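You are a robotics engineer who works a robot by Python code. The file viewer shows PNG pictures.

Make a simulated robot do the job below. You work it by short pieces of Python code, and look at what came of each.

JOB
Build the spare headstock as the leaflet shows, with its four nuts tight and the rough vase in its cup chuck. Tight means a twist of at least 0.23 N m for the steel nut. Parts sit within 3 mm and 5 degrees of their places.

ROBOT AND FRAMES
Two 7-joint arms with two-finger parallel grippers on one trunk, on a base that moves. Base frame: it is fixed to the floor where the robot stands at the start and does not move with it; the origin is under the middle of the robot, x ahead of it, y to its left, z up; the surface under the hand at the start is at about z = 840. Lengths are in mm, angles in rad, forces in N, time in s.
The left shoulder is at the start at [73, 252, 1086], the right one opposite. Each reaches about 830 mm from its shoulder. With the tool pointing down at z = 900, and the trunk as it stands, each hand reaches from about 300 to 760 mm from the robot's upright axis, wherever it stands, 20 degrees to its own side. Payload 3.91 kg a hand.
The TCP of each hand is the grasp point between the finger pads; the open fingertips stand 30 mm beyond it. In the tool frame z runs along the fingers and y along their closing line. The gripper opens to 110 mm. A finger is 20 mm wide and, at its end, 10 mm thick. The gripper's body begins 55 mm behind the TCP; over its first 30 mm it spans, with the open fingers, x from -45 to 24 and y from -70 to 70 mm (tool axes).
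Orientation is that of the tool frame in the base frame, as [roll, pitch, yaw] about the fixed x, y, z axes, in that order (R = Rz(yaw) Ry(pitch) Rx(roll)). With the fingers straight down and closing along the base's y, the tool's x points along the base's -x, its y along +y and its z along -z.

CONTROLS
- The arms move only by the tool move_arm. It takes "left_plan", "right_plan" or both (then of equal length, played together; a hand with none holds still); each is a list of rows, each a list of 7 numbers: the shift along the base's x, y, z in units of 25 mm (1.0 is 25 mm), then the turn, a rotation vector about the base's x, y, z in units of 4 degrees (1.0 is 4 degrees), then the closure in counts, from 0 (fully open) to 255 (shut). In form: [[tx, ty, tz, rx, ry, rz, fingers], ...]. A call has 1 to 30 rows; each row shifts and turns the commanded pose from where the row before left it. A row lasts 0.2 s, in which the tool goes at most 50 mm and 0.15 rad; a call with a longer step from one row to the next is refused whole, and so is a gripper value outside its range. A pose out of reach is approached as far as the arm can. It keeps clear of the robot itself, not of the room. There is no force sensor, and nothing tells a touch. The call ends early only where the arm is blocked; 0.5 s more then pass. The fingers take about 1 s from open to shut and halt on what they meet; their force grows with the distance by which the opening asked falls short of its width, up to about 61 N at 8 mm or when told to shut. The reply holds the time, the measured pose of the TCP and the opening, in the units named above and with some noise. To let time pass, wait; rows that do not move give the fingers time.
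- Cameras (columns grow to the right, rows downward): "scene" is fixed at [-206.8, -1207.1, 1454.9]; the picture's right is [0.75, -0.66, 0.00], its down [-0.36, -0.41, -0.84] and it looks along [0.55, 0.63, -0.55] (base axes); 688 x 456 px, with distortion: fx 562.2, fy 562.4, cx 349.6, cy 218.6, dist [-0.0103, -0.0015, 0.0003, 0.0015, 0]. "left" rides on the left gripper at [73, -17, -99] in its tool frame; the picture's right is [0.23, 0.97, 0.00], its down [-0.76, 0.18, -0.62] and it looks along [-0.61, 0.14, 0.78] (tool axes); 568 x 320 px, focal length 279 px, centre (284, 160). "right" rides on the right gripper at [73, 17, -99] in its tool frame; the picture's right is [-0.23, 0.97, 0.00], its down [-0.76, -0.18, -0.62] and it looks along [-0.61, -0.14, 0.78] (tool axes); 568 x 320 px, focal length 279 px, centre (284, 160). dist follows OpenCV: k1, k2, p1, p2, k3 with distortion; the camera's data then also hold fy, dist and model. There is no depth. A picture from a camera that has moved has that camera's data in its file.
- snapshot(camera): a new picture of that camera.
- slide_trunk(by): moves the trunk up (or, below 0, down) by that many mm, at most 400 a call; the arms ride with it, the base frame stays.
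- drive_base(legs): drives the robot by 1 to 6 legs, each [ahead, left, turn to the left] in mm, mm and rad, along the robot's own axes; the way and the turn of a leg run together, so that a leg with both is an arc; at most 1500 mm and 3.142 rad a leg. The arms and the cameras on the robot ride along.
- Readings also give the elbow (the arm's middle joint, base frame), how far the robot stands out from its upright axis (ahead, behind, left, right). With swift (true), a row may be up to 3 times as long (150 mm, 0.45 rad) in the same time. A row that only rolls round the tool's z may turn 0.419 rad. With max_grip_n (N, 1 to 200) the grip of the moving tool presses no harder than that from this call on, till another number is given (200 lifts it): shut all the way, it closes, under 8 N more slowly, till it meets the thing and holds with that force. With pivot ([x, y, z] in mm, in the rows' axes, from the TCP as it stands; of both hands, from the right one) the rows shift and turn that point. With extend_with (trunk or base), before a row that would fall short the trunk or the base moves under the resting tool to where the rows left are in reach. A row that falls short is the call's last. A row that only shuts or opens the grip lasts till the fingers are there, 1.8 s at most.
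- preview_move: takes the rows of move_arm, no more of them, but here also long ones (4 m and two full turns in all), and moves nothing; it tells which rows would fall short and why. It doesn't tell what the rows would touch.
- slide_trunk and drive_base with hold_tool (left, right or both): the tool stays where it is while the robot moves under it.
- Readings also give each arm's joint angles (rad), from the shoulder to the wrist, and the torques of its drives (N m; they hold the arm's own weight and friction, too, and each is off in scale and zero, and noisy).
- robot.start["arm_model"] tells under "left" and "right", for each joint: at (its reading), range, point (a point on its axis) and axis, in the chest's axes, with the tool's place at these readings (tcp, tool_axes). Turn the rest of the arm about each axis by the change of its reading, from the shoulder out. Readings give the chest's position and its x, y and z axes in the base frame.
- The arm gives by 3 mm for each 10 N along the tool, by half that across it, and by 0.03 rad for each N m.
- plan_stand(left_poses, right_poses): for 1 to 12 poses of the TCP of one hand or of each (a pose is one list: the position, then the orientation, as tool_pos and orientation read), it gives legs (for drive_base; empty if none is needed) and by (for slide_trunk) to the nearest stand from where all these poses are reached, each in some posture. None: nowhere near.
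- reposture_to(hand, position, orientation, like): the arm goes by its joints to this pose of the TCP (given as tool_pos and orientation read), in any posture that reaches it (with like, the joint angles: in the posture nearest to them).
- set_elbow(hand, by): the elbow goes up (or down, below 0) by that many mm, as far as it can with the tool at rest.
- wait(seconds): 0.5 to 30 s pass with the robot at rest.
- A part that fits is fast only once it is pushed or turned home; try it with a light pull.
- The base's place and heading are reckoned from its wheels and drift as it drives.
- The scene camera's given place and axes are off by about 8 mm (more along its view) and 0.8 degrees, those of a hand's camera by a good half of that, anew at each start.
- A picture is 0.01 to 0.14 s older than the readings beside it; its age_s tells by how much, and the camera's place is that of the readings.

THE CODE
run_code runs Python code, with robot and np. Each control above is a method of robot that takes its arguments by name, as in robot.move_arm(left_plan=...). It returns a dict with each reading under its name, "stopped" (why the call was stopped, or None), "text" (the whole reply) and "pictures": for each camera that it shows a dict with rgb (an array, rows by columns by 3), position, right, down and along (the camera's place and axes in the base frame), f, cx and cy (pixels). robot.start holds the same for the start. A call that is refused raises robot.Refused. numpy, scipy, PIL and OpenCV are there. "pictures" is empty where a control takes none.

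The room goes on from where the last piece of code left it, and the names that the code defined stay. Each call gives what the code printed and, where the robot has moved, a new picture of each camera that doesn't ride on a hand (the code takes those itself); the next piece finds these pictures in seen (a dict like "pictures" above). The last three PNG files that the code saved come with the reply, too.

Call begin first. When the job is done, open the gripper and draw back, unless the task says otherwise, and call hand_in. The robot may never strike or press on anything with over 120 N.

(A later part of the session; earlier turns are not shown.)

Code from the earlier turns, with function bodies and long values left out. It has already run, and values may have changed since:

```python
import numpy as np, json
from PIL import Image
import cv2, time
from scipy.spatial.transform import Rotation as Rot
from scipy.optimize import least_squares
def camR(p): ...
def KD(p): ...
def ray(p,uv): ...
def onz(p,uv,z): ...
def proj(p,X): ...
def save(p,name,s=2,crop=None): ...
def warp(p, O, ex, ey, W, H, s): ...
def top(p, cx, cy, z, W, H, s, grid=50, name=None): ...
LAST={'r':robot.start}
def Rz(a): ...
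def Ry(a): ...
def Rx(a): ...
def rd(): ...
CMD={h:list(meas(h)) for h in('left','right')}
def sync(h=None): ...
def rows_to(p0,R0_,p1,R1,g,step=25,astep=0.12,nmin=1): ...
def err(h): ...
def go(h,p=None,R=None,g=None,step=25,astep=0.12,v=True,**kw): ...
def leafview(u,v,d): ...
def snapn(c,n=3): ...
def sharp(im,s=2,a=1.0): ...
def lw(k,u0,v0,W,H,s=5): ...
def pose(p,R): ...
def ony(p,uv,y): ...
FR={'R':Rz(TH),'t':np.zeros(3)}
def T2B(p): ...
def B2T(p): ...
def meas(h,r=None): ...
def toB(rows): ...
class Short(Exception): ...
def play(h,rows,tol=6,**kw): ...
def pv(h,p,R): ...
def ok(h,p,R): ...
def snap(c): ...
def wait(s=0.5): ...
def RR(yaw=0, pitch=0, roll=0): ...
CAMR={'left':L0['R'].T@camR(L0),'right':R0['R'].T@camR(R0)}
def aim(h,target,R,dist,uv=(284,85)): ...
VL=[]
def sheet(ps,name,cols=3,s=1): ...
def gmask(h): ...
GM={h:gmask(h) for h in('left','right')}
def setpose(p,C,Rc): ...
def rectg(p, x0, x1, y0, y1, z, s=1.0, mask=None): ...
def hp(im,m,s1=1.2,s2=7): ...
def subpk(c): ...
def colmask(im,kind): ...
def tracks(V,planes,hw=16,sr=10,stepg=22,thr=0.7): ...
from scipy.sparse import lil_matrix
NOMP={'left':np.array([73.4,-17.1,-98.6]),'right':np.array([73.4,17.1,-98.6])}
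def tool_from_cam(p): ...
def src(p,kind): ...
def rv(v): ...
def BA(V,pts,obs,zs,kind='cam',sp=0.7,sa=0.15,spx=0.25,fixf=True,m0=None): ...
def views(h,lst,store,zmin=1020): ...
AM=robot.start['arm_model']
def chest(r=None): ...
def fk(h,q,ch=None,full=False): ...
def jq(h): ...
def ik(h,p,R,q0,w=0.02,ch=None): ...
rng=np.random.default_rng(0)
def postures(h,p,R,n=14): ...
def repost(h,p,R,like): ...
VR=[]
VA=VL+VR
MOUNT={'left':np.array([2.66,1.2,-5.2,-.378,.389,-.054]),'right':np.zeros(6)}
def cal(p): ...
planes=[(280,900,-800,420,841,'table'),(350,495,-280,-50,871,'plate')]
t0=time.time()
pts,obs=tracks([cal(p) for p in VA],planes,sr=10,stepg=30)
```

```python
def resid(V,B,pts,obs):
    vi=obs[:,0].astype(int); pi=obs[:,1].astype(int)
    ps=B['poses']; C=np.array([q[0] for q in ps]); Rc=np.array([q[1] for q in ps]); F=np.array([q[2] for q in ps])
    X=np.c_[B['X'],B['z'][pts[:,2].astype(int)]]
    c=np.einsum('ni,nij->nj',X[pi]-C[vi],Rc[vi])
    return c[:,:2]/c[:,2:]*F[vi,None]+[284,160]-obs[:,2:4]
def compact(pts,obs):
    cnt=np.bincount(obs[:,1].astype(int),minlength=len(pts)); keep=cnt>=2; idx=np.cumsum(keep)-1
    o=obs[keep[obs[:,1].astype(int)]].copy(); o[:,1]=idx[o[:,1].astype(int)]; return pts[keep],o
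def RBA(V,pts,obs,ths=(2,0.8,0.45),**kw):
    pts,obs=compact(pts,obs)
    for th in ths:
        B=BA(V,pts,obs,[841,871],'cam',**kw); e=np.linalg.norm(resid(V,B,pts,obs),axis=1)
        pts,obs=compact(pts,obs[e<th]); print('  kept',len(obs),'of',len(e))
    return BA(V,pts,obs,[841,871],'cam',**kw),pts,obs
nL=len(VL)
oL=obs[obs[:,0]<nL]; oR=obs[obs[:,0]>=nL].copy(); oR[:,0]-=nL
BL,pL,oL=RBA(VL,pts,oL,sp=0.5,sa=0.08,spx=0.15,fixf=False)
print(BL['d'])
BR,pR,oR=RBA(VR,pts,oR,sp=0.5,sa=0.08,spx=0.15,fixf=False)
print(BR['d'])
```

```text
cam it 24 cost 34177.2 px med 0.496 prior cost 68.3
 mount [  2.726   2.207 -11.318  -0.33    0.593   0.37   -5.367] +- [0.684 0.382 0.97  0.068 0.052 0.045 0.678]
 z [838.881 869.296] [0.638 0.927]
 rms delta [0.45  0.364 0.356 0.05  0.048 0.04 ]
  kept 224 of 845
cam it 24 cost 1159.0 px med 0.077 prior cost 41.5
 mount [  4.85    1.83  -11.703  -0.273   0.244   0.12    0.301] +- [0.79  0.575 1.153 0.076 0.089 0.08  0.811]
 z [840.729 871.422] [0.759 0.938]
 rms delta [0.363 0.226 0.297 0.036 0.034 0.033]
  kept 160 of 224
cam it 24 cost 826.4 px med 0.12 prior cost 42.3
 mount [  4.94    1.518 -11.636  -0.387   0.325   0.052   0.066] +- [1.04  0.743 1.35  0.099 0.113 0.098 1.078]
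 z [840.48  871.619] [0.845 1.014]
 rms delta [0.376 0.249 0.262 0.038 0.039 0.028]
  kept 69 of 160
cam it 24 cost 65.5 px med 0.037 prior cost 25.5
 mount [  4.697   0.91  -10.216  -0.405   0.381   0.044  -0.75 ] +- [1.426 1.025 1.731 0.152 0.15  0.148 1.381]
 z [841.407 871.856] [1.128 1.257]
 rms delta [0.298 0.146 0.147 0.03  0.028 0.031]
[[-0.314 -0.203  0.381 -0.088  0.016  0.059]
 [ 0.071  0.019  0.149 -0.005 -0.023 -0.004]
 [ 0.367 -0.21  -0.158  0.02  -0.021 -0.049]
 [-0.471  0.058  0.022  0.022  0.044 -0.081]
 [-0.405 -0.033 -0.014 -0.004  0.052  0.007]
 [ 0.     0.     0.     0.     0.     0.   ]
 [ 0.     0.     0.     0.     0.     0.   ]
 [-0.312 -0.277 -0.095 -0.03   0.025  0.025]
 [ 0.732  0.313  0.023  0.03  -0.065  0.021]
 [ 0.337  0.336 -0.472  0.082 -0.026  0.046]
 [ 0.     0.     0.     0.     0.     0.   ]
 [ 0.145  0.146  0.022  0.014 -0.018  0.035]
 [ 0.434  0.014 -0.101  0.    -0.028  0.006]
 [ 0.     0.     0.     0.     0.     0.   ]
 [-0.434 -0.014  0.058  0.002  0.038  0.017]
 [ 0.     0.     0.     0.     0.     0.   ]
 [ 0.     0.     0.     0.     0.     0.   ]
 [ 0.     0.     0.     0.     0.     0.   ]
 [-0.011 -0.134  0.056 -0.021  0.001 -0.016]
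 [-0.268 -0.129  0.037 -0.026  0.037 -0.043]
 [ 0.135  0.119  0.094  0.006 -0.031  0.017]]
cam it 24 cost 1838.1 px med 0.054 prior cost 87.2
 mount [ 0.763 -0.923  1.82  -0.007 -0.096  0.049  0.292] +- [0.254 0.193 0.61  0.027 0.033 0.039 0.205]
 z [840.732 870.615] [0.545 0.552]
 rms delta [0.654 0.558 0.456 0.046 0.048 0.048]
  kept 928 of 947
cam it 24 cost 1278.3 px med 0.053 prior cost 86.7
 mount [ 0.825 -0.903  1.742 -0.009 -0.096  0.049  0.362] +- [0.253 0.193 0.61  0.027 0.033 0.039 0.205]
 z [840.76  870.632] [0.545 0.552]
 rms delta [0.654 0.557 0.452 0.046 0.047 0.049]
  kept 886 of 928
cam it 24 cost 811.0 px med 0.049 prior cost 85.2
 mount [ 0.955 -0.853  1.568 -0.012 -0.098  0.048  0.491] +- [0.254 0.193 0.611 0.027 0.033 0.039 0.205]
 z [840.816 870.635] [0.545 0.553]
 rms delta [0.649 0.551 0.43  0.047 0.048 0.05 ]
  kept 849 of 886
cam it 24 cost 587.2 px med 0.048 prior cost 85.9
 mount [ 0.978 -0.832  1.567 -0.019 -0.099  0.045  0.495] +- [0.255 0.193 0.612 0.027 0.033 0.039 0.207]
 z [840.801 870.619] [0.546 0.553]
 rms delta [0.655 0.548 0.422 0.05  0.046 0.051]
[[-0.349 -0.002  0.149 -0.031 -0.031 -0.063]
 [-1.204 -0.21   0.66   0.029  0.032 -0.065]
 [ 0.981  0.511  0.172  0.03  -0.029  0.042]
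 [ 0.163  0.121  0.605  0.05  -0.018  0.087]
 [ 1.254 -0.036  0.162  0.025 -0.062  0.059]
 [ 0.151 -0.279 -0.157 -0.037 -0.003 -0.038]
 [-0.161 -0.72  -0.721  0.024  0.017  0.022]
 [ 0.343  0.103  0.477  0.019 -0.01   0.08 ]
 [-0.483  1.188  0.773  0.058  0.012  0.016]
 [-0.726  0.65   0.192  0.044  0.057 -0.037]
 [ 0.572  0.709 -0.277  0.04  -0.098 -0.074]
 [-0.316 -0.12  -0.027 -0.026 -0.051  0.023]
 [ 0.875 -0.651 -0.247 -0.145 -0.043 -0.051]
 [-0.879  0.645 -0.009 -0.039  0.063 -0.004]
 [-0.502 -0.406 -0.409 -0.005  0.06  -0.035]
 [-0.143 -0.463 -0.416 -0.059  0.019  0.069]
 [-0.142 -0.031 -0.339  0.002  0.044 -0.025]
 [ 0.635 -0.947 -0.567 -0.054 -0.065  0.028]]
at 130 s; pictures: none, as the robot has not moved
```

```python
from scipy.optimize._numdiff import approx_derivative, group_columns
def BA(V,pts,obs,zs,kind='cam',sp=0.6,sa=0.06,spx=0.12,fixf=True):
    nV=len(V); cams=sorted(set(p['cam'] for p in V)); nz=len(zs)
    T=[src(p,kind) for p in V]
    o0=7*len(cams); o1=o0+nz; o2=o1+6*nV
    x0=np.r_[np.concatenate([np.r_[MOUNT[h],0] for h in cams]),zs,np.zeros(6*nV),pts[:,:2].ravel()]
    vi=obs[:,0].astype(int); pi=obs[:,1].astype(int); pk=pts[:,2].astype(int); no=len(obs)
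    def poses(x):
        out=[]
        for n,p in enumerate(V):
            h=p['cam']; m=x[7*cams.index(h):7*cams.index(h)+7]; d=x[o1+6*n:o1+6*n+6]
            R=rv(np.radians(d[3:]))@T[n][1]; t=T[n][0]+d[:3]
            out.append((t+R@(NOMP[h]+m[:3]),R@CAMR[h]@rv(np.radians(m[3:6])),279.3+m[6],t,R))
        return out
    def f(x,w):
        ps=poses(x); C=np.array([q[0] for q in ps]); Rc=np.array([q[1] for q in ps]); F=np.array([q[2] for q in ps])
        X=np.c_[x[o2:].reshape(-1,2),x[o0:o1][pk]]
        c=np.einsum('ni,nij->nj',X[pi]-C[vi],Rc[vi])
        r=(c[:,:2]/c[:,2:]*F[vi,None]+[284,160]-obs[:,2:4])/spx*w[:,None]
        pr=(x[o1:o2].reshape(-1,6)/np.array([sp]*3+[sa]*3)).ravel()
        pm=(x[:o0].reshape(-1,7)/np.array([8,8,8,.6,.6,.6,0.01 if fixf else 5])).ravel()
        return np.r_[r.ravel(),pr,pm]
    S=lil_matrix((2*no+6*nV+o0,len(x0)),dtype=int)
    for k in range(no):
        S[2*k:2*k+2,:o1]=1; S[2*k:2*k+2,o1+6*vi[k]:o1+6*vi[k]+6]=1; S[2*k:2*k+2,o2+2*pi[k]:o2+2*pi[k]+2]=1
    for k in range(6*nV): S[2*no+k,o1+k]=1
    for k in range(o0): S[2*no+6*nV+k,k]=1
    S=S.tocsr(); grp=group_columns(S); x=x0.copy(); one=np.ones(no)
    for it,c_ in enumerate([30,20,10,8,5,4,3,2.5,2,2,2,2]):
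        e=np.linalg.norm(f(x,one)[:2*no].reshape(-1,2),axis=1); w=1/np.sqrt(1+(e/c_)**2)
        r=f(x,w); J=approx_derivative(lambda y:f(y,w),x,method='2-point',abs_step=1e-4,sparsity=(S,grp))
        H=(J.T@J).toarray(); dx=-np.linalg.solve(H+1e-3*np.eye(len(x)),J.T@r); x+=dx
    r=f(x,one); cov=np.sqrt(np.diag(np.linalg.inv(H+1e-3*np.eye(len(x)))))
    print(kind,'px med',(np.median(abs(r[:2*no]))*spx).round(3),'prior cost',(r[2*no:]**2).sum().round(1),'last',abs(dx[:o2]).max().round(3))
    print(' mount',x[:o0],'+-',cov[:o0]); print(' z',x[o0:o1],cov[o0:o1]); d=x[o1:o2].reshape(-1,6); print(' rms delta',np.sqrt((d**2).mean(0)))
    return {'mount':{h:x[7*i:7*i+7] for i,h in enumerate(cams)},'z':x[o0:o1],'d':d,'poses':poses(x),'X':x[o2:].reshape(-1,2)}
MOUNT={'left':np.array([4.8,1.3,-10.5,-.38,.35,.05]),'right':np.array([.9,-.85,1.6,-.02,-.1,.05])}
planes=[(280,900,-800,420,840.8,'table'),(350,495,-280,-50,870.7,'plate')]
pts,obs=tracks([cal(p) for p in VA],planes,sr=6,stepg=28)
print(len(pts),len(obs),np.bincount(obs[:,0].astype(int)))
oL=obs[obs[:,0]<nL]
BL,pL,oL=RBA(VL,pts,oL,ths=(0.5,))
B,pA,oA=RBA(VA,pts,obs,ths=(0.5,))
print(np.c_[np.arange(len(VA)),B['d'],np.bincount(oA[:,0].astype(int),minlength=len(VA))])
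```

```text
339 2207 [110  63  83  56 101  41  25  36  17  69  56  53  51  53  93  17  22  49  12  13  12 111  77  62  41 112  59  44 131  82  63  62 104  59  35  29  37  28  39]
cam px med 0.041 prior cost 68.6 last 0.002
 mount [  5.311   1.704 -10.358  -0.387   0.249   0.059   0.002] +- [0.221 0.201 0.581 0.021 0.026 0.034 0.01 ]
 z [840.512 870.69 ] [0.607 0.61 ]
 rms delta [0.583 0.353 0.536 0.034 0.04  0.032]
  kept 957 of 974
cam px med 0.041 prior cost 68.3 last 0.001
 mount [  5.3     1.698 -10.375  -0.385   0.251   0.056   0.002] +- [0.221 0.201 0.581 0.021 0.026 0.034 0.01 ]
 z [840.514 870.683] [0.607 0.61 ]
 rms delta [0.587 0.351 0.534 0.034 0.039 0.032]
cam px med 0.051 prior cost 176.1 last 0.004
 mount [  5.237   1.952 -10.667  -0.38    0.247   0.074   0.002   0.277  -1.322   2.477   0.019  -0.116   0.065   0.003] +- [0.189 0.178 0.441 0.019 0.02  0.024 0.01  0.184 0.179 0.446 0.019 0.021 0.025 0.01 ]
 z [841.03  871.036] [0.426 0.428]
 rms delta [0.681 0.614 0.495 0.042 0.043 0.039]
  kept 2128 of 2207
cam px med 0.05 prior cost 174.9 last 0.003
 mount [  5.219   1.956 -10.67   -0.376   0.248   0.072   0.002   0.263  -1.311   2.479   0.019  -0.117   0.062   0.003] +- [0.189 0.178 0.441 0.019 0.02  0.024 0.01  0.184 0.179 0.446 0.019 0.021 0.025 0.01 ]
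 z [841.02  871.063] [0.426 0.428]
 rms delta [0.679 0.616 0.493 0.042 0.042 0.039]
[[  0.     -0.694  -0.208   0.519  -0.019  -0.022   0.04  108.   ]
 [  1.      0.252   0.076  -0.32   -0.009  -0.038  -0.049  61.   ]
 [  2.      0.277  -0.052  -0.237   0.049   0.03   -0.014  82.   ]
 [  3.     -1.31    0.364   0.04    0.035   0.07   -0.013  56.   ]
 [  4.     -0.762   0.348   0.648   0.037   0.088   0.005 100.   ]
 [  5.      0.272   0.436  -0.172   0.077   0.043  -0.029  41.   ]
 [  6.      0.561   0.665  -0.014   0.052  -0.015  -0.025  24.   ]
 [  7.     -1.13    0.224  -0.809  -0.034   0.048   0.044  35.   ]
 [  8.      0.481   0.845  -0.184   0.035   0.04    0.025  17.   ]
 [  9.      0.539   0.766  -0.605   0.072   0.033  -0.003  66.   ]
 [ 10.      1.146  -0.18   -0.705  -0.025  -0.057  -0.037  53.   ]
 [ 11.      0.527   0.424  -0.513   0.054  -0.076  -0.011  52.   ]
 [ 12.      0.493   0.156  -0.012   0.     -0.025  -0.049  50.   ]
 [ 13.     -0.427  -0.486   0.458   0.05    0.039   0.048  51.   ]
 [ 14.      0.274   0.487  -0.663   0.026   0.046   0.037  93.   ]
 [ 15.      0.42    0.031  -0.043  -0.014  -0.026   0.048  15.   ]
 [ 16.      0.17    0.071   0.647  -0.036   0.012   0.021  20.   ]
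 [ 17.     -0.898  -0.236   1.187  -0.047   0.05    0.002  49.   ]
 [ 18.      0.31    0.636   0.526  -0.025   0.019  -0.03   12.   ]
 [ 19.     -0.178  -0.331   0.24    0.011   0.006   0.003  13.   ]
 [ 20.      0.224  -0.011   0.223  -0.004  -0.017   0.041  12.   ]
 [ 21.     -0.374  -0.512  -0.006  -0.025  -0.04   -0.044 109.   ]
 [ 22.     -1.28   -0.927   0.649   0.056   0.016  -0.035  75.   ]
 [ 23.      1.      0.192   0.238   0.013   0.016   0.037  55.   ]
 [ 24.     -0.093  -0.421   0.632   0.057   0.022   0.105  40.   ]
 [ 25.      0.835  -0.265  -0.166   0.039  -0.061   0.064 109.   ]
 [ 26.      0.338  -0.856  -0.217  -0.044  -0.003  -0.014  57.   ]
 [ 27.     -0.052  -1.561  -0.797   0.029  -0.011   0.038  44.   ]
 [ 28.      0.458  -0.113   0.434  -0.014  -0.012   0.072 128.   ]
 [ 29.     -0.337   1.252   1.026   0.034   0.072   0.008  79.   ]
 [ 30.     -0.864   0.467   0.263   0.04    0.069  -0.026  52.   ]
 [ 31.      0.749   0.376  -0.297   0.007  -0.074  -0.047  60.   ]
 [ 32.      0.006  -0.588  -0.286  -0.068   0.003   0.028 102.   ]
 [ 33.      0.792  -0.702  -0.007  -0.088  -0.02   -0.05   58.   ]
 [ 34.     -1.283   1.456   0.06   -0.087   0.035  -0.003  32.   ]
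 [ 35.     -1.098  -0.282  -0.303  -0.023   0.028  -0.042  23.   ]
 [ 36.     -0.084  -0.282  -0.403  -0.035  -0.015   0.011  31.   ]
 [ 37.     -0.183  -0.001  -0.356   0.025   0.003  -0.048  26.   ]
 [ 38.      0.921  -1.26   -0.673  -0.012  -0.054  -0.014  38.   ]]
at 130 s; pictures: none, as the robot has not moved
```

```python
MOUNT={h:B['mount'][h][:6].copy() for h in('left','right')}
ZT,ZP=841.0,871.05
def withpose(p,C,Rc):
    raw=p.get('raw',p); h=p['cam']; m=MOUNT[h]
    q=setpose(raw,C,Rc); q['raw']=raw
    q['Rt']=Rc@(CAMR[h]@rv(np.radians(m[3:6]))).T; q['t']=C-q['Rt']@(NOMP[h]+m[:3]); return q
VB=[withpose(p,q[0],q[1]) for p,q in zip(VA,B['poses'])]
MAPS=[]
def mosaic(V,x0,x1,y0,y1,z,kind):
    G=[];W=[]
    xx,yy=np.meshgrid(np.arange(x0,x1),np.arange(y0,y1),indexing='ij')
    for p in V:
        im,m=rectg(p,x0,x1,y0,y1,z); m&=colmask(im,kind)
        C=p['position']; d2=(xx-C[0])**2+(yy-C[1])**2+(C[2]-z)**2
        w=((C[2]-z)/d2*300)**4*np.clip(cv2.distanceTransform(m.astype(np.uint8),cv2.DIST_L2,3)/10,0,1)**2*(1 if p['cam']=='left' else 0.5)
        g=hp(im,m); loc=cv2.GaussianBlur(g**2,(0,0),5); w=w/(1+(loc/0.035**2)**2)
        G.append(g);W.append(w)
    G=np.array(G);W=np.array(W); s=W.sum(0)
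    return {'g':((G*W).sum(0)/(s+1e-9)).astype(np.float32),'m':s>0.01,'x0':x0,'y0':y0,'z':z,'kind':kind}
MAPS=[mosaic(VB,255,925,-820,430,ZT,'table'),mosaic(VB,345,505,-290,-40,ZP,'plate')]
Image.fromarray(np.clip(128+MAPS[0]['g']*MAPS[0]['m']*1500,0,255).astype(np.uint8)[::-1,::-1]).save('a.png')
def draw(p,segs=(),ptsl=(),s=4,crop=None,col=(255,0,0)):
    im=cv2.resize(p['rgb'],None,fx=s,fy=s,interpolation=cv2.INTER_CUBIC)
    f=lambda X: tuple(np.round(((proj(p,X)+.5)*s-.5)*16).astype(int).tolist())
    for sg in segs:
        sg=np.array(sg,float)
        for a,b in zip(sg[:-1],sg[1:]):
            try: cv2.line(im,f(a),f(b),col,1,cv2.LINE_AA,4)
            except Exception: pass
    for X in ptsl: cv2.circle(im,f(X),40,(255,255,0),1,cv2.LINE_AA,4)
    if crop is not None: im=im[int(crop[1]*s):int(crop[3]*s),int(crop[0]*s):int(crop[2]*s)]
    return np.ascontiguousarray(im)
def fingersegs(p,gap):
    out=[]
    for sg in(-1,1):
        q=np.array([[10,sg*gap/2,-30],[10,sg*gap/2,30],[-10,sg*gap/2,30],[-10,sg*gap/2,-30]]); out.append(q@p['Rt'].T+p['t'])
        q=np.array([[10,sg*gap/2,30],[10,sg*(gap/2+10),30]]); out.append(q@p['Rt'].T+p['t'])
    return out
a=draw(VB[17],fingersegs(VB[17],110),crop=(90,50,480,230)); b=draw(VB[nL+6],fingersegs(VB[nL+6],110),crop=(110,50,500,230))
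sheet([a,b],'b.png',1)
```

```text
at 130 s; pictures: a.png, b.png
```

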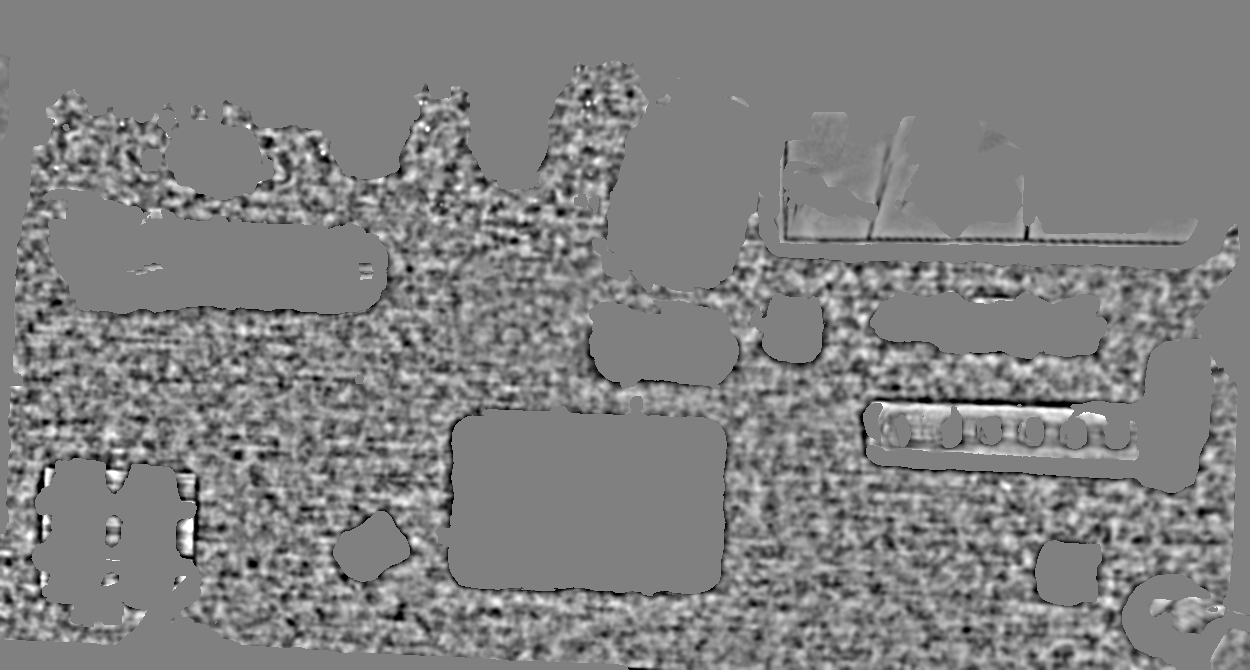

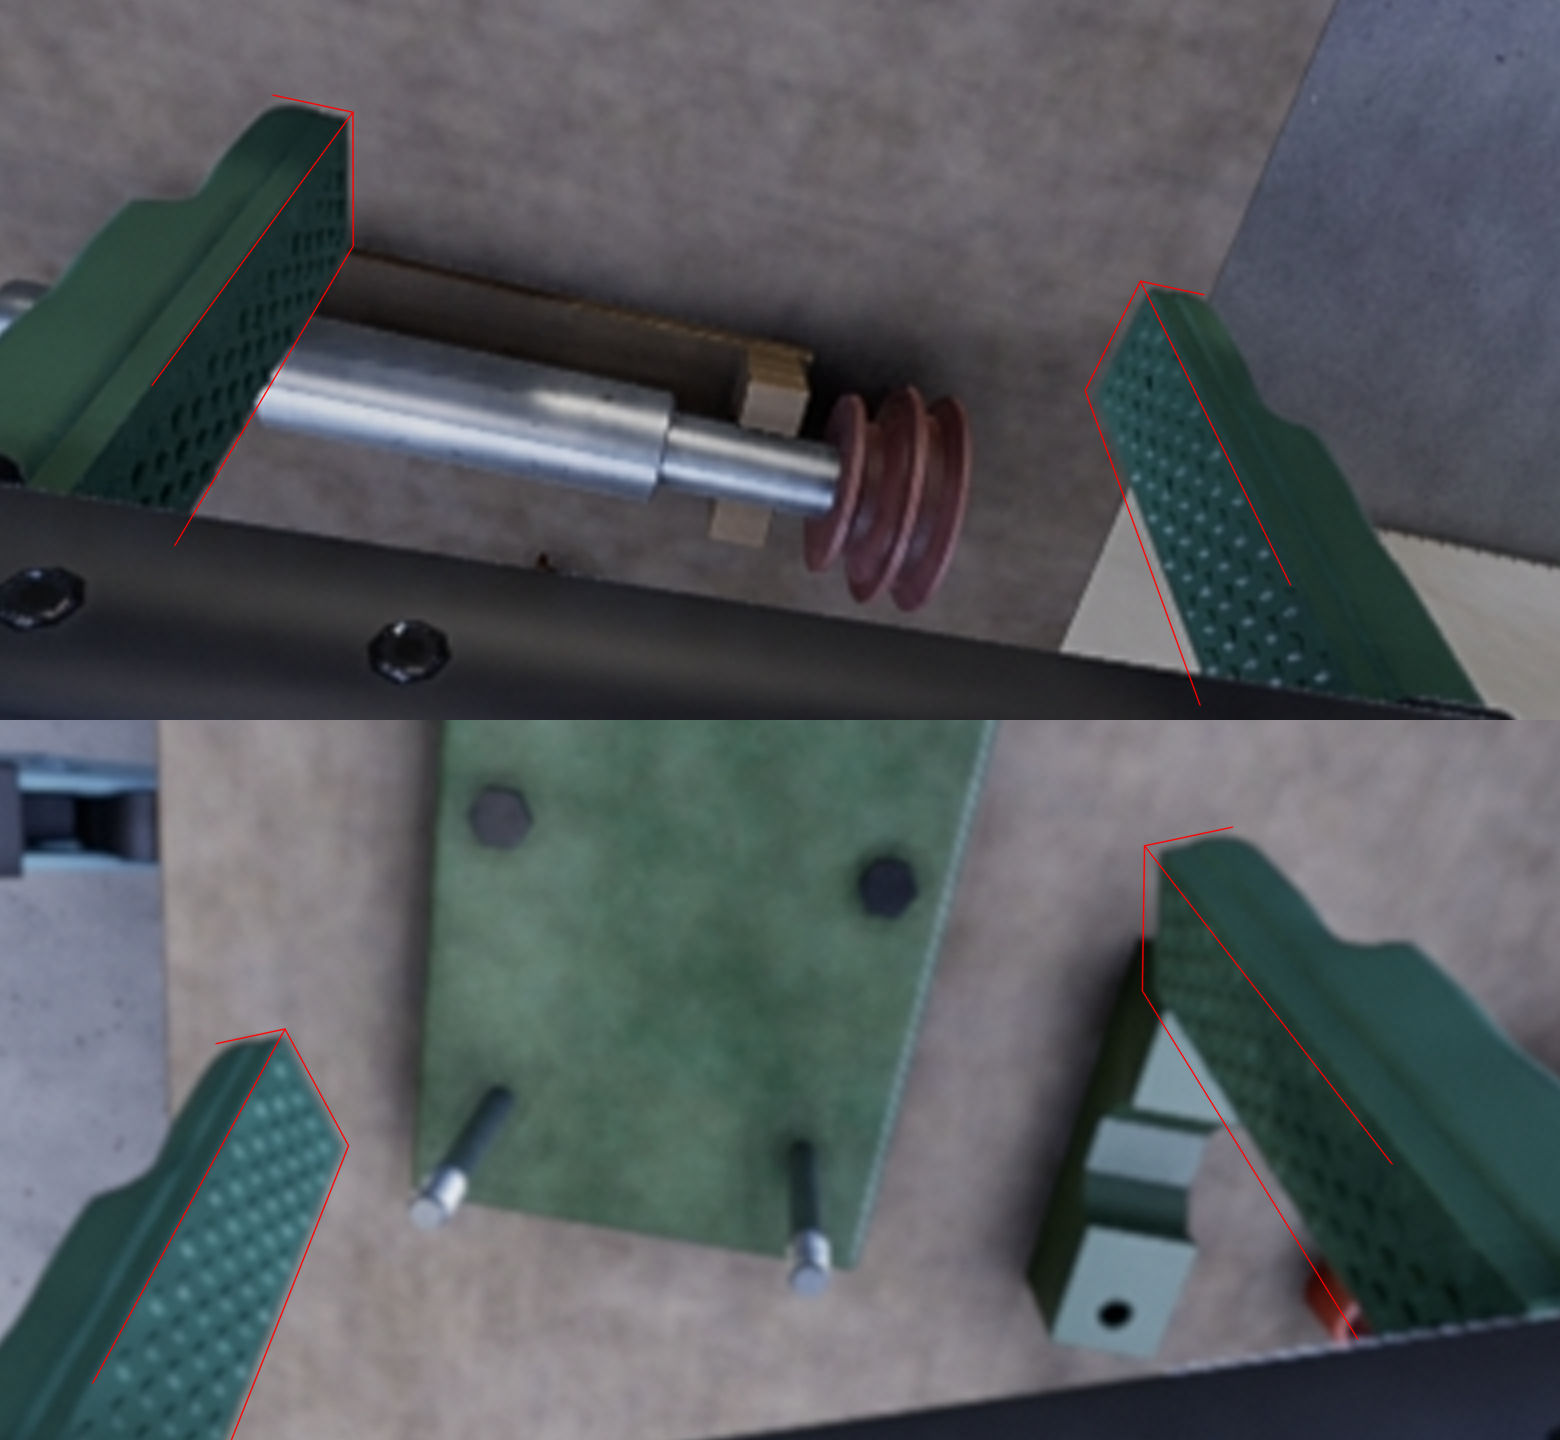

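```python
def tri(lst,v=True):
    A=np.zeros((3,3)); b=np.zeros(3)
    for p,uv in lst:
        d=ray(p,uv)[0]; M=np.eye(3)-np.outer(d,d); A+=M; b+=M@p['position']
    X=np.linalg.solve(A,b)
    if v: print('tri',X,[np.round(proj(p,X)-uv,1).tolist() for p,uv in lst])
    return X
S={}
S['NR']=tri([(VB[0],(216,17)),(VB[1],(200,37)),(VB[4],(193,67)),(VB[7],(192,137))])
S['FR']=tri([(VB[0],(200,118)),(VB[1],(192,134)),(VB[3],(224,169)),(VB[7],(274,186))])
S['FL']=tri([(VB[0],(352,152)),(VB[1],(349,170)),(VB[3],(386,113)),(VB[7],(385,41))])
S['NL']=tri([(VB[0],(387,66)),(VB[1],(393,90)),(VB[4],(336,16)),(VB[6],(346,177))])
def patch(p,X,half=15,s=6):
    im=warp(p,np.array([X[0]+half,X[1]+half,X[2]]),[0,-1,0],[-1,0,0],2*half,2*half,s); return im
def seen_in(p,X,m=4):
    uv=proj(p,X)
    return m<uv[0]<568-m and m<uv[1]<320-m and GM[p['cam']][int(uv[1]),int(uv[0])]>0
def cross(im,rad=()):
    im=im.copy(); c=im.shape[0]//2
    cv2.drawMarker(im,(c,c),(255,0,0),cv2.MARKER_CROSS,8,1)
    for r_ in rad: cv2.circle(im,(c*16,c*16),int(r_*16),(255,0,0),1,cv2.LINE_AA,4)
    return im
ims=[]
for k,X in S.items():
    l=[cross(patch(p,X),[30]) for p in VB[:10] if seen_in(p,X)][:8]
    ims+=l+[np.zeros((180,180,3),np.uint8)]*(8-len(l))
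sheet(ims,'a.png',8)
```

```text
tri [ 374.657 -242.853  949.181] [[-0.3, 0.9], [0.5, -0.1], [-0.7, 0.3], [-0.3, -0.9]]
tri [ 470.594 -247.488  949.824] [[-0.3, -0.1], [-0.7, 0.7], [-0.1, -0.2], [0.1, -1.1]]
tri [475.883 -78.006 952.908] [[0.5, 0.8], [0.3, -0.6], [-0.3, 0.8], [-1.0, -0.2]]
tri [380.229 -74.589 951.039] [[-1.7, -0.2], [-0.6, -0.8], [-0.4, -0.9], [-0.7, 2.6]]
at 130 s; pictures: a.png
```

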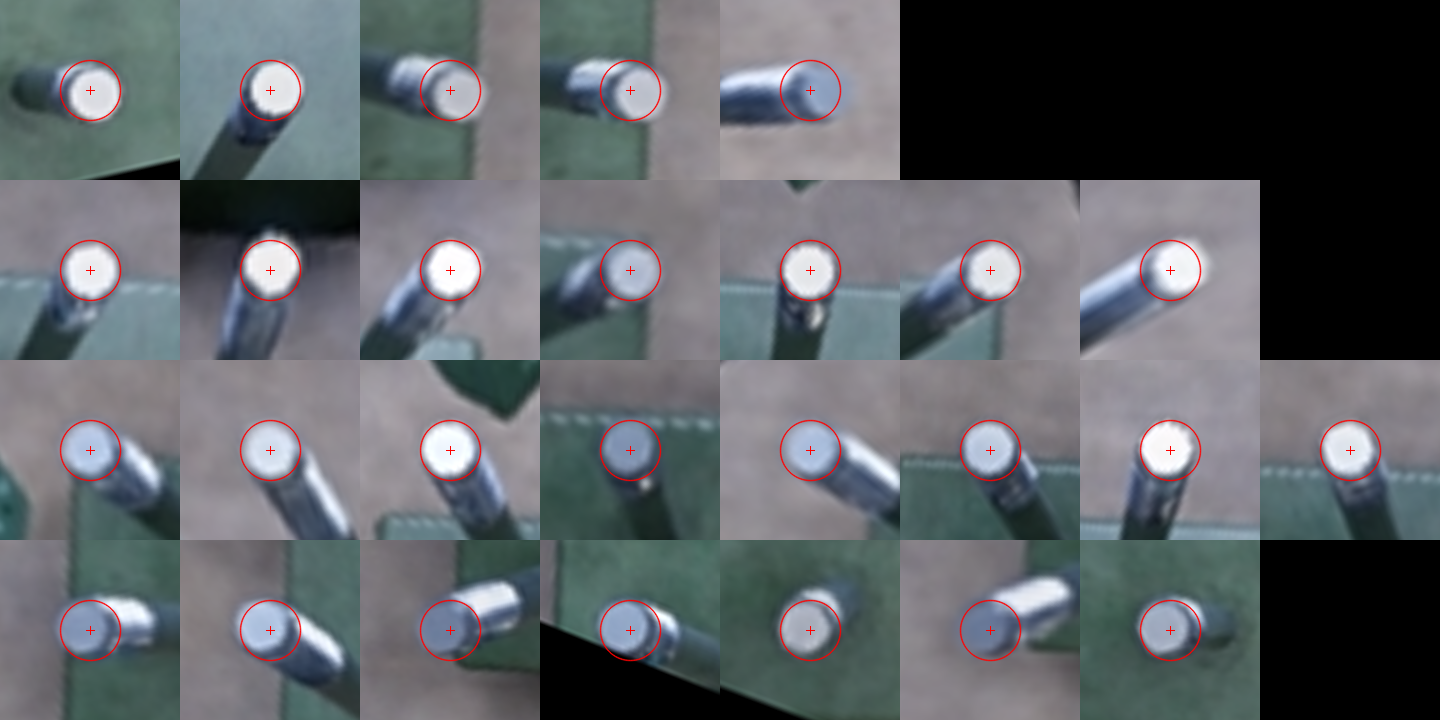

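```python
from scipy.ndimage import map_coordinates
def circ(c,r,n=24,ax=None,a0=0,a1=360):
    a=np.radians(np.linspace(a0,a1,n+1)); u=np.c_[np.cos(a),np.sin(a),0*a]
    if ax is not None: u=u@np.array(ax).T
    return np.array(c,float)+r*u
def line(a,b,n=10): return np.linspace(np.array(a,float),np.array(b,float),n+1)
def poly(P_,n=8,close=True):
    P_=[np.array(q,float) for q in P_]
    return [line(a,b,n) for a,b in zip(P_,P_[1:]+([P_[0]] if close else []))]
def segmid(segs):
    M=np.vstack([(s[1:]+s[:-1])/2 for s in segs]); D=np.vstack([(s[1:]-s[:-1]) for s in segs]); return M,D
def efit(V,model,x0,sig=None,srs=(3,2,1.5,1.2),v=True,usemask=True,gmin=4):
    # model(x,p)->list of polylines
    x=np.array(x0,float); x0=x.copy(); sig=np.full(len(x),20.) if sig is None else np.array(sig,float)
    ims=[cv2.GaussianBlur(p['rgb'].astype(np.float32),(0,0),0.5) for p in V]
    for sr in srs:
        O=[]
        for p,im in zip(V,ims):
            M,D=segmid(model(x,p)); uv=proj(p,M); t=proj(p,M+D*0.01)-uv; t/=np.linalg.norm(t,axis=1,keepdims=True)+1e-12; n=np.c_[-t[:,1],t[:,0]]
            H_,W_=im.shape[:2]; okk=(uv[:,0]>4)&(uv[:,0]<W_-5)&(uv[:,1]>4)&(uv[:,1]<H_-5)
            mk=p.get('mask',GM.get(p['cam'])) if usemask else None
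            if mk is not None: okk[okk]=mk[uv[okk,1].astype(int),uv[okk,0].astype(int)]>0
            ss=np.arange(-sr-.5,sr+.51,0.125); q=uv[:,None]+ss[None,:,None]*n[:,None]
            pr=np.stack([map_coordinates(im[...,c],[q[...,1],q[...,0]],order=3,mode='nearest') for c in range(3)],-1)
            g=np.linalg.norm(pr[:,8:]-pr[:,:-8],axis=2)/np.sqrt(3); sc=ss[4:-4]
            k=g.argmax(1); gm=g.max(1); okk&=(k>0)&(k<len(sc)-1)&(gm>gmin)
            O.append((okk,uv+sc[k][:,None]*n,n,np.sqrt(np.minimum(gm/20,1))))
        def f(x):
            r=[]
            for p,(okk,e_,n,w) in zip(V,O):
                M,_=segmid(model(x,p)); r.append((((proj(p,M)-e_)*n).sum(1)*w)[okk]/0.3)
            return np.r_[np.concatenate(r),(x-x0)/sig]
        s=least_squares(f,x,loss='cauchy',f_scale=1.0,x_scale=np.minimum(sig,1)); x=s.x
    sd=np.sqrt(np.diag(np.linalg.pinv(s.jac.T@s.jac)))
    if v: print('fit',x,'\n  sd',sd,'n',len(s.fun)-len(x),'med px',(np.median(abs(s.fun[:-len(x)]))*.3).round(2))
    return x
def place(segs,c,yaw=0,R=None):
    R=Rz(np.radians(yaw)) if R is None else R
    return [s@R.T+np.array(c,float) for s in segs]
def m_studs(x,p):
    cx,cy,yaw,a,b,z,r_=x
    return place([circ([sx*a,sy*b,z],r_,16) for sx in(-1,1) for sy in(-1,1)],[cx,cy,0],yaw)
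XS=efit(VB[:15],m_studs,[425.3,-160.8,-1.8,48,85,952.5,4.2],srs=(1.5,1.2,1,1))
XS2=efit(VB[nL:nL+10],m_studs,XS,srs=(1.5,1.2,1,1))
def m_plate(x,p):
    cx,cy,yaw,a,b,z=x
    return place(poly([[a,b,z],[a,-b,z],[-a,-b,z],[-a,b,z]],20),[cx,cy,0],yaw)
XP=efit(VB[:15],m_plate,[425.3,-160.8,-1.8,70,120,871],srs=(4,3,2,1.5))
sheet([draw(VB[i],m_plate(XP,0)+m_studs(XS,0),s=4,crop=(150,0,450,180)) for i in (0,1)],'a.png',1)
```

```text
fit [ 425.279 -160.377   -2.276   47.923   84.89   952.02     4.214] 
  sd [0.03  0.027 0.016 0.03  0.03  0.066 0.019] n 505 med px 0.13
fit [ 425.356 -160.305   -2.258   47.913   84.881  951.977    4.295] 
  sd [0.04  0.032 0.018 0.032 0.035 0.09  0.023] n 416 med px 0.13
fit [ 424.728 -160.486   -2.187   73.129  123.982  869.965] 
  sd [0.038 0.037 0.028 0.043 0.044 0.091] n 631 med px 0.22
at 130 s; pictures: a.png
```

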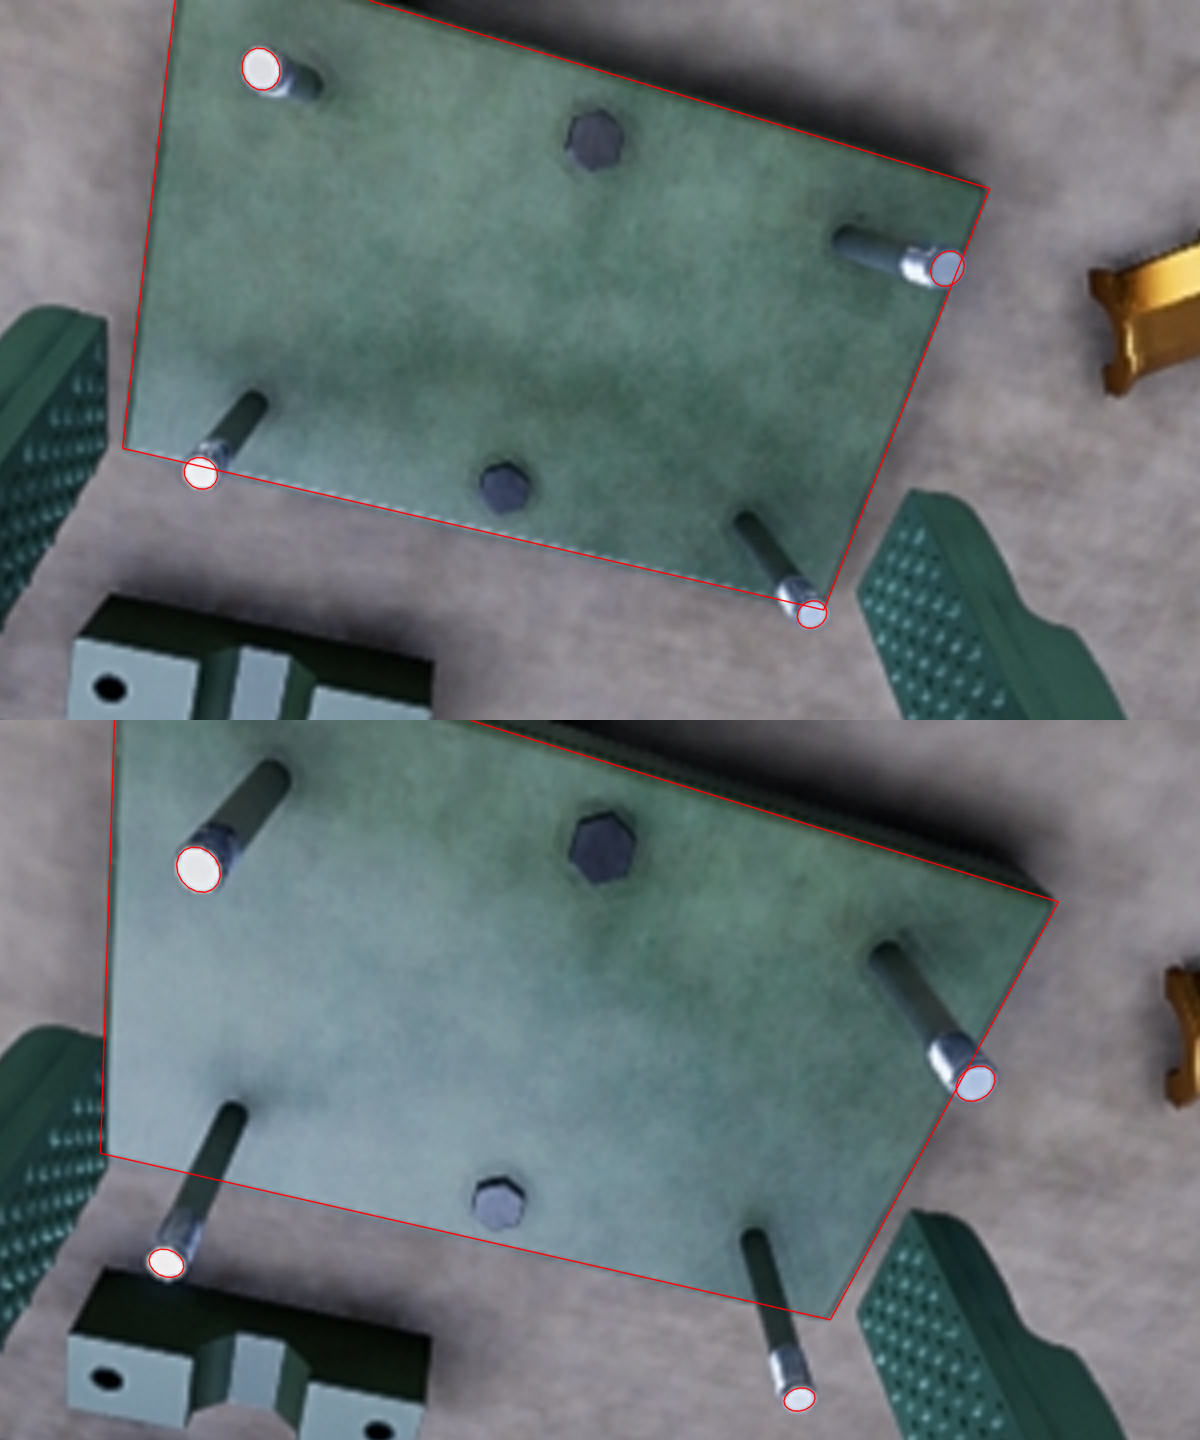

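```python
YAWP=-2.27; PC=np.array([425.3,-160.35,0.])
def PL(x,y,z): return Rz(np.radians(YAWP))@np.array([x,y,z],float)+PC
def matches(p,sr,hw=15,stepg=16,thr=0.62,mask=None):
    X3=[];UV=[];Wt=[]
    for M in MAPS:
        H_,W_=M['g'].shape; z=M['z']
        uu,vv=np.meshgrid(np.arange(0,568,20),np.arange(0,260,20)); d=ray(p,np.c_[uu.ravel(),vv.ravel()]); d=d[d[:,2]<-0.4]
        if len(d)==0: continue
        Q=p['position']+d*((z-p['position'][2])/d[:,2])[:,None]
        x0=int(max(M['x0'],Q[:,0].min()-10)); x1=int(min(M['x0']+H_,Q[:,0].max()+10)); y0=int(max(M['y0'],Q[:,1].min()-10)); y1=int(min(M['y0']+W_,Q[:,1].max()+10))
        if x1-x0<2*hw+2 or y1-y0<2*hw+2: continue
        im,m=rectg(p,x0,x1,y0,y1,z,mask=mask); m&=colmask(im,M['kind']); g=hp(im,m)
        G=np.pad(M['g']*M['m'],sr); Mm=M['m']
        for i in range(hw,x1-x0-hw-1,stepg):
            for j in range(hw,y1-y0-hw-1,stepg):
                if m[i-hw:i+hw+1,j-hw:j+hw+1].mean()<0.9: continue
                I,J=i+x0-M['x0'],j+y0-M['y0']
                if Mm[I-hw:I+hw+1,J-hw:J+hw+1].mean()<0.9: continue
                T_=g[i-hw:i+hw+1,j-hw:j+hw+1]
                if T_.std()>0.06: continue
                q=subpk(cv2.matchTemplate(G[I-hw:I+hw+1+2*sr,J-hw:J+hw+1+2*sr].astype(np.float32),T_,cv2.TM_CCOEFF_NORMED))
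                if q and q[2]>thr:
                    X=np.array([x0+i,y0+j,z]); X3.append(X+[q[0]-sr,q[1]-sr,0]); UV.append(proj(p,X)); Wt.append(q[2])
    return np.array(X3),np.array(UV)
def loc(p,sr=5,sp=0.7,sa=0.06,v=True,mask=None):
    p0=cal(p); q=p0; d=np.zeros(6); n=0; sd=np.array([sp]*3+[sa]*3); med=0
    def mk(d):
        Rd_=rv(np.radians(d[3:])); return p0['t']+d[:3]+Rd_@(p0['position']-p0['t']),Rd_@camR(p0)
    for s_ in (sr,3):
        X,UV=matches(q,s_,mask=mask)
        if len(X)<3: break
        def f(d):
            C,Rc=mk(d); c=(X-C)@Rc; return np.r_[((c[:,:2]/c[:,2:]*279.3+[284,160]-UV)/0.25).ravel(),d/np.array([sp]*3+[sa]*3)]
        for fs in((8,1) if s_==sr else (1,)):
            s=least_squares(f,d,loss='cauchy',f_scale=fs); d=s.x
        q=withpose(p0,*mk(d)); e=np.linalg.norm(s.fun[:-6].reshape(-1,2),axis=1)*.25; n=(e<0.6).sum(); med=np.median(e)
        sd=np.sqrt(np.diag(np.linalg.pinv(s.jac.T@s.jac)))
    q['n']=n; q['d']=d; q['sd']=sd
    if v: print('loc',p['cam'],'n',n,'med %.2f'%med,'d',d.round(2),'sd',sd[:3].round(2),'tcp',q['t'].round(2),'vs cmd',(q['t']-p0['cmd'][0]).round(2),np.degrees(Rot.from_matrix(q['Rt']@p0['cmd'][1].T).as_rotvec()).round(2))
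    return q
def look(h,w=0.5,**kw):
    if w: wait(w)
    return loc(snap(h),**kw)
VS=[]
for p_,R_ in [([400,300,980],RR(0,-5)),([370,270,980],RR(60,0)),([420,240,980],RR(90,10))]:
    print(pv('left',p_,R_)[:100])
    go('left',p_,R_,step=40); t0=time.time(); VS.append(look('left')); print(time.time()-t0)
sheet([p['rgb'][:220] for p in VS],'a.png',1,2.2)
```

```text
every row is in reach
left at [402.715 300.144 980.2  ] err [2.7 0.1 0.2] [ 0.1 -0.1 -0.2] gap 110.1
loc left n 25 med 0.21 d [-0.13  0.12  0.55 -0.06 -0.03 -0.02] sd [0.19 0.38 0.18] tcp [402.6  300.01 981.64] vs cmd [2.6  0.01 1.64] [ 0.14  0.1  -0.34]
1.1232738494873047
every row is in reach
left at [370.942 268.406 980.8  ] err [ 0.9 -1.6  0.8] [-0.2  0.2 -0.2] gap 110.1
loc left n 14 med 0.19 d [-0.73 -0.62  0.59 -0.   -0.   -0.03] sd [0.25 0.24 0.25] tcp [372.23 269.78 981.87] vs cmd [ 2.23 -0.22  1.87] [-0.12  0.21 -0.45]
1.1956684589385986
every row is in reach
left at [421.176 238.445 980.9  ] err [ 1.2 -1.6  0.9] [ 0.2 -0.2 -0. ] gap 110.1
loc left n 40 med 0.17 d [ 1.24  0.19  0.7  -0.01  0.01  0.  ] sd [0.18 0.19 0.23] tcp [421.82 238.8  981.7 ] vs cmd [ 1.82 -1.2   1.7 ] [ 0.16 -0.01 -0.32]
1.2385773658752441
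at 136 s; pictures: scene, a.png
```

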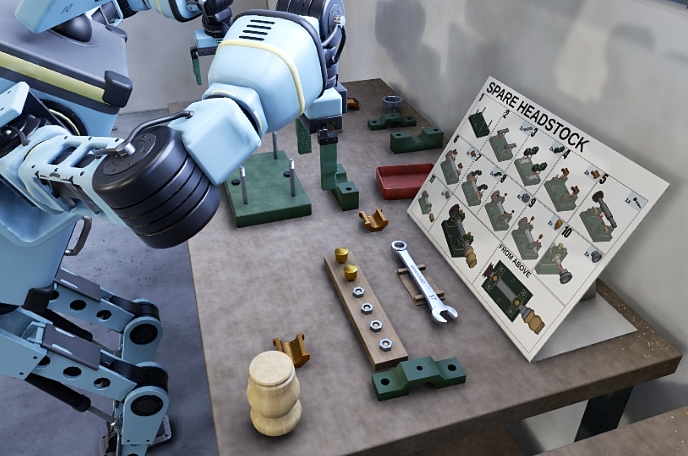

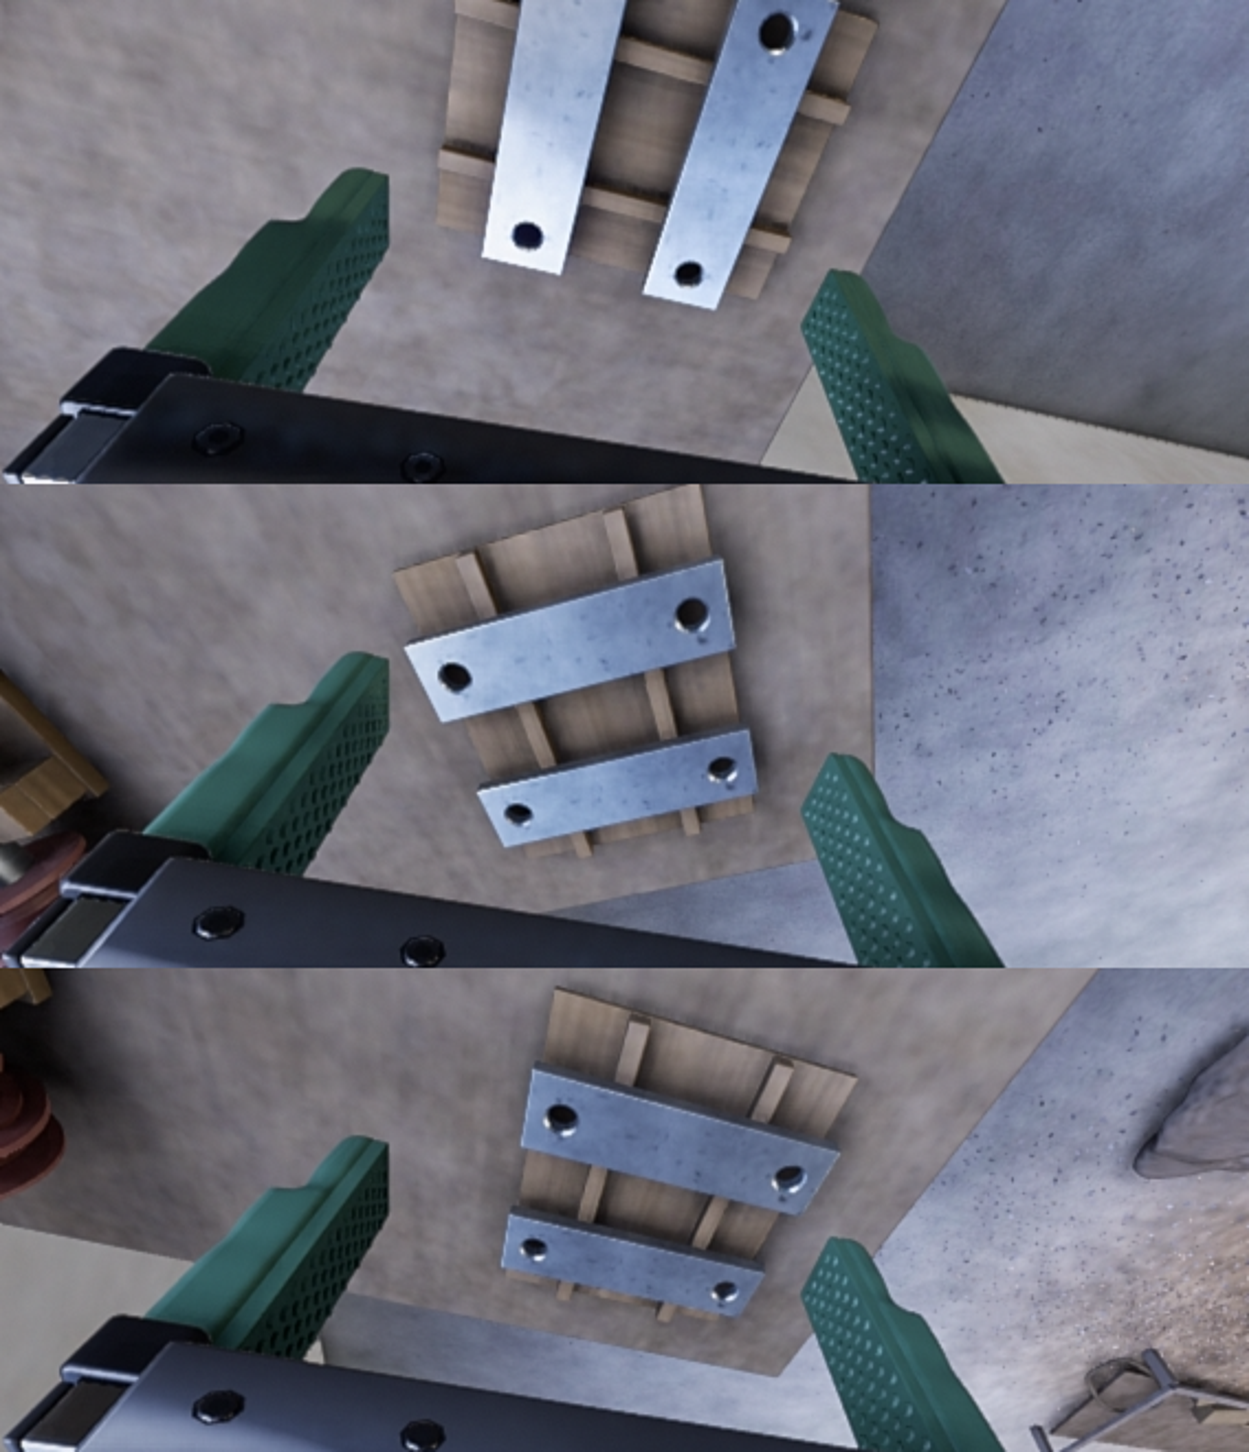

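```python
def px(u,v,s,oy=0): return ((u+.5)/s-.5,(v-oy+.5)/s-.5)
s=2.2
c1=tri([(VS[0],px(483,257,s)),(VS[1],px(405,647,s,484)),(VS[2],px(534,1067,s,968))])
c2=tri([(VS[0],px(561,274,s)),(VS[1],px(443,722,s,484)),(VS[2],px(522,1146,s,968))])
c3=tri([(VS[1],px(735,647,s,484)),(VS[2],px(801,1214,s,968))])
d1=tri([(VS[0],px(643,294,s)),(VS[1],px(478,792,s,484)),(VS[2],px(511,1215,s,968))])
d3=tri([(VS[1],px(758,793,s,484)),(VS[2],px(737,1316,s,968))])
print('rail',tri([(VS[1],px(470,553,s,484)),(VS[2],px(639,1019,s,968))]),tri([(VS[1],px(614,512,s,484)),(VS[2],px(783,1063,s,968))]),'board',tri([(VS[1],px(394,571,s,484)),(VS[2],px(555,988,s,968))]))
def m_shim(x,p):
    cx,cy,yaw,z,a,b,rh=x
    return place(poly([[a,b,z],[a,-b,z],[-a,-b,z],[-a,b,z]],14),[cx,cy,0],yaw)
SH=[]
for a_,b_ in((c1,c3),(d1,d3)):
    c=(a_+b_)/2
    SH.append(efit(VS,m_shim,[c[0],c[1],-2.3,c[2],62,16,6]))
def shimsegs(x): return m_shim(x,0)+place([circ([sx*48,0,x[3]],r_) for sx in(-1,1) for r_ in(5.5,7)],[x[0],x[1],0],x[2])
sheet([draw(VS[i],shimsegs(SH[0])+shimsegs(SH[1]),s=6,crop=(170,0,400,170)) for i in (1,)],'a.png',1)
```

```text
tri [453.521 257.198 859.266] [[-0.1, -0.8], [-0.4, -0.2], [-0.6, 0.6]]
tri [454.239 290.517 860.352] [[-0.0, -0.5], [-0.2, 0.0], [-0.3, 0.2]]
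tri [330.947 295.15  859.51 ] [[0.1, -0.3], [-0.2, 0.2]]
tri [455.6   326.863 861.163] [[-0.1, -0.7], [-0.3, 0.1], [-0.3, 0.2]]
tri [333.75  366.681 858.897] [[0.1, -0.3], [-0.2, 0.2]]
tri [418.587 236.715 844.482] [[-0.1, 0.4], [0.3, -0.3]]
tri [362.296 238.696 847.275] [[0.0, -0.1], [-0.0, 0.0]]
tri [450.174 234.365 842.037] [[-0.1, 0.4], [0.3, -0.3]]
rail [418.587 236.715 844.482] [362.296 238.696 847.275] board [450.174 234.365 842.037]
fit [392.046 276.218  -2.328 860.102  62.227  16.897   6.   ] 
  sd [ 0.046  0.058  0.062  0.13   0.056  0.039 20.   ] n 149 med px 0.1
fit [394.935 346.31   -2.323 860.044  62.259  16.991   6.   ] 
  sd [ 0.054  0.089  0.072  0.148  0.066  0.047 20.   ] n 152 med px 0.07
at 136 s; pictures: a.png
```

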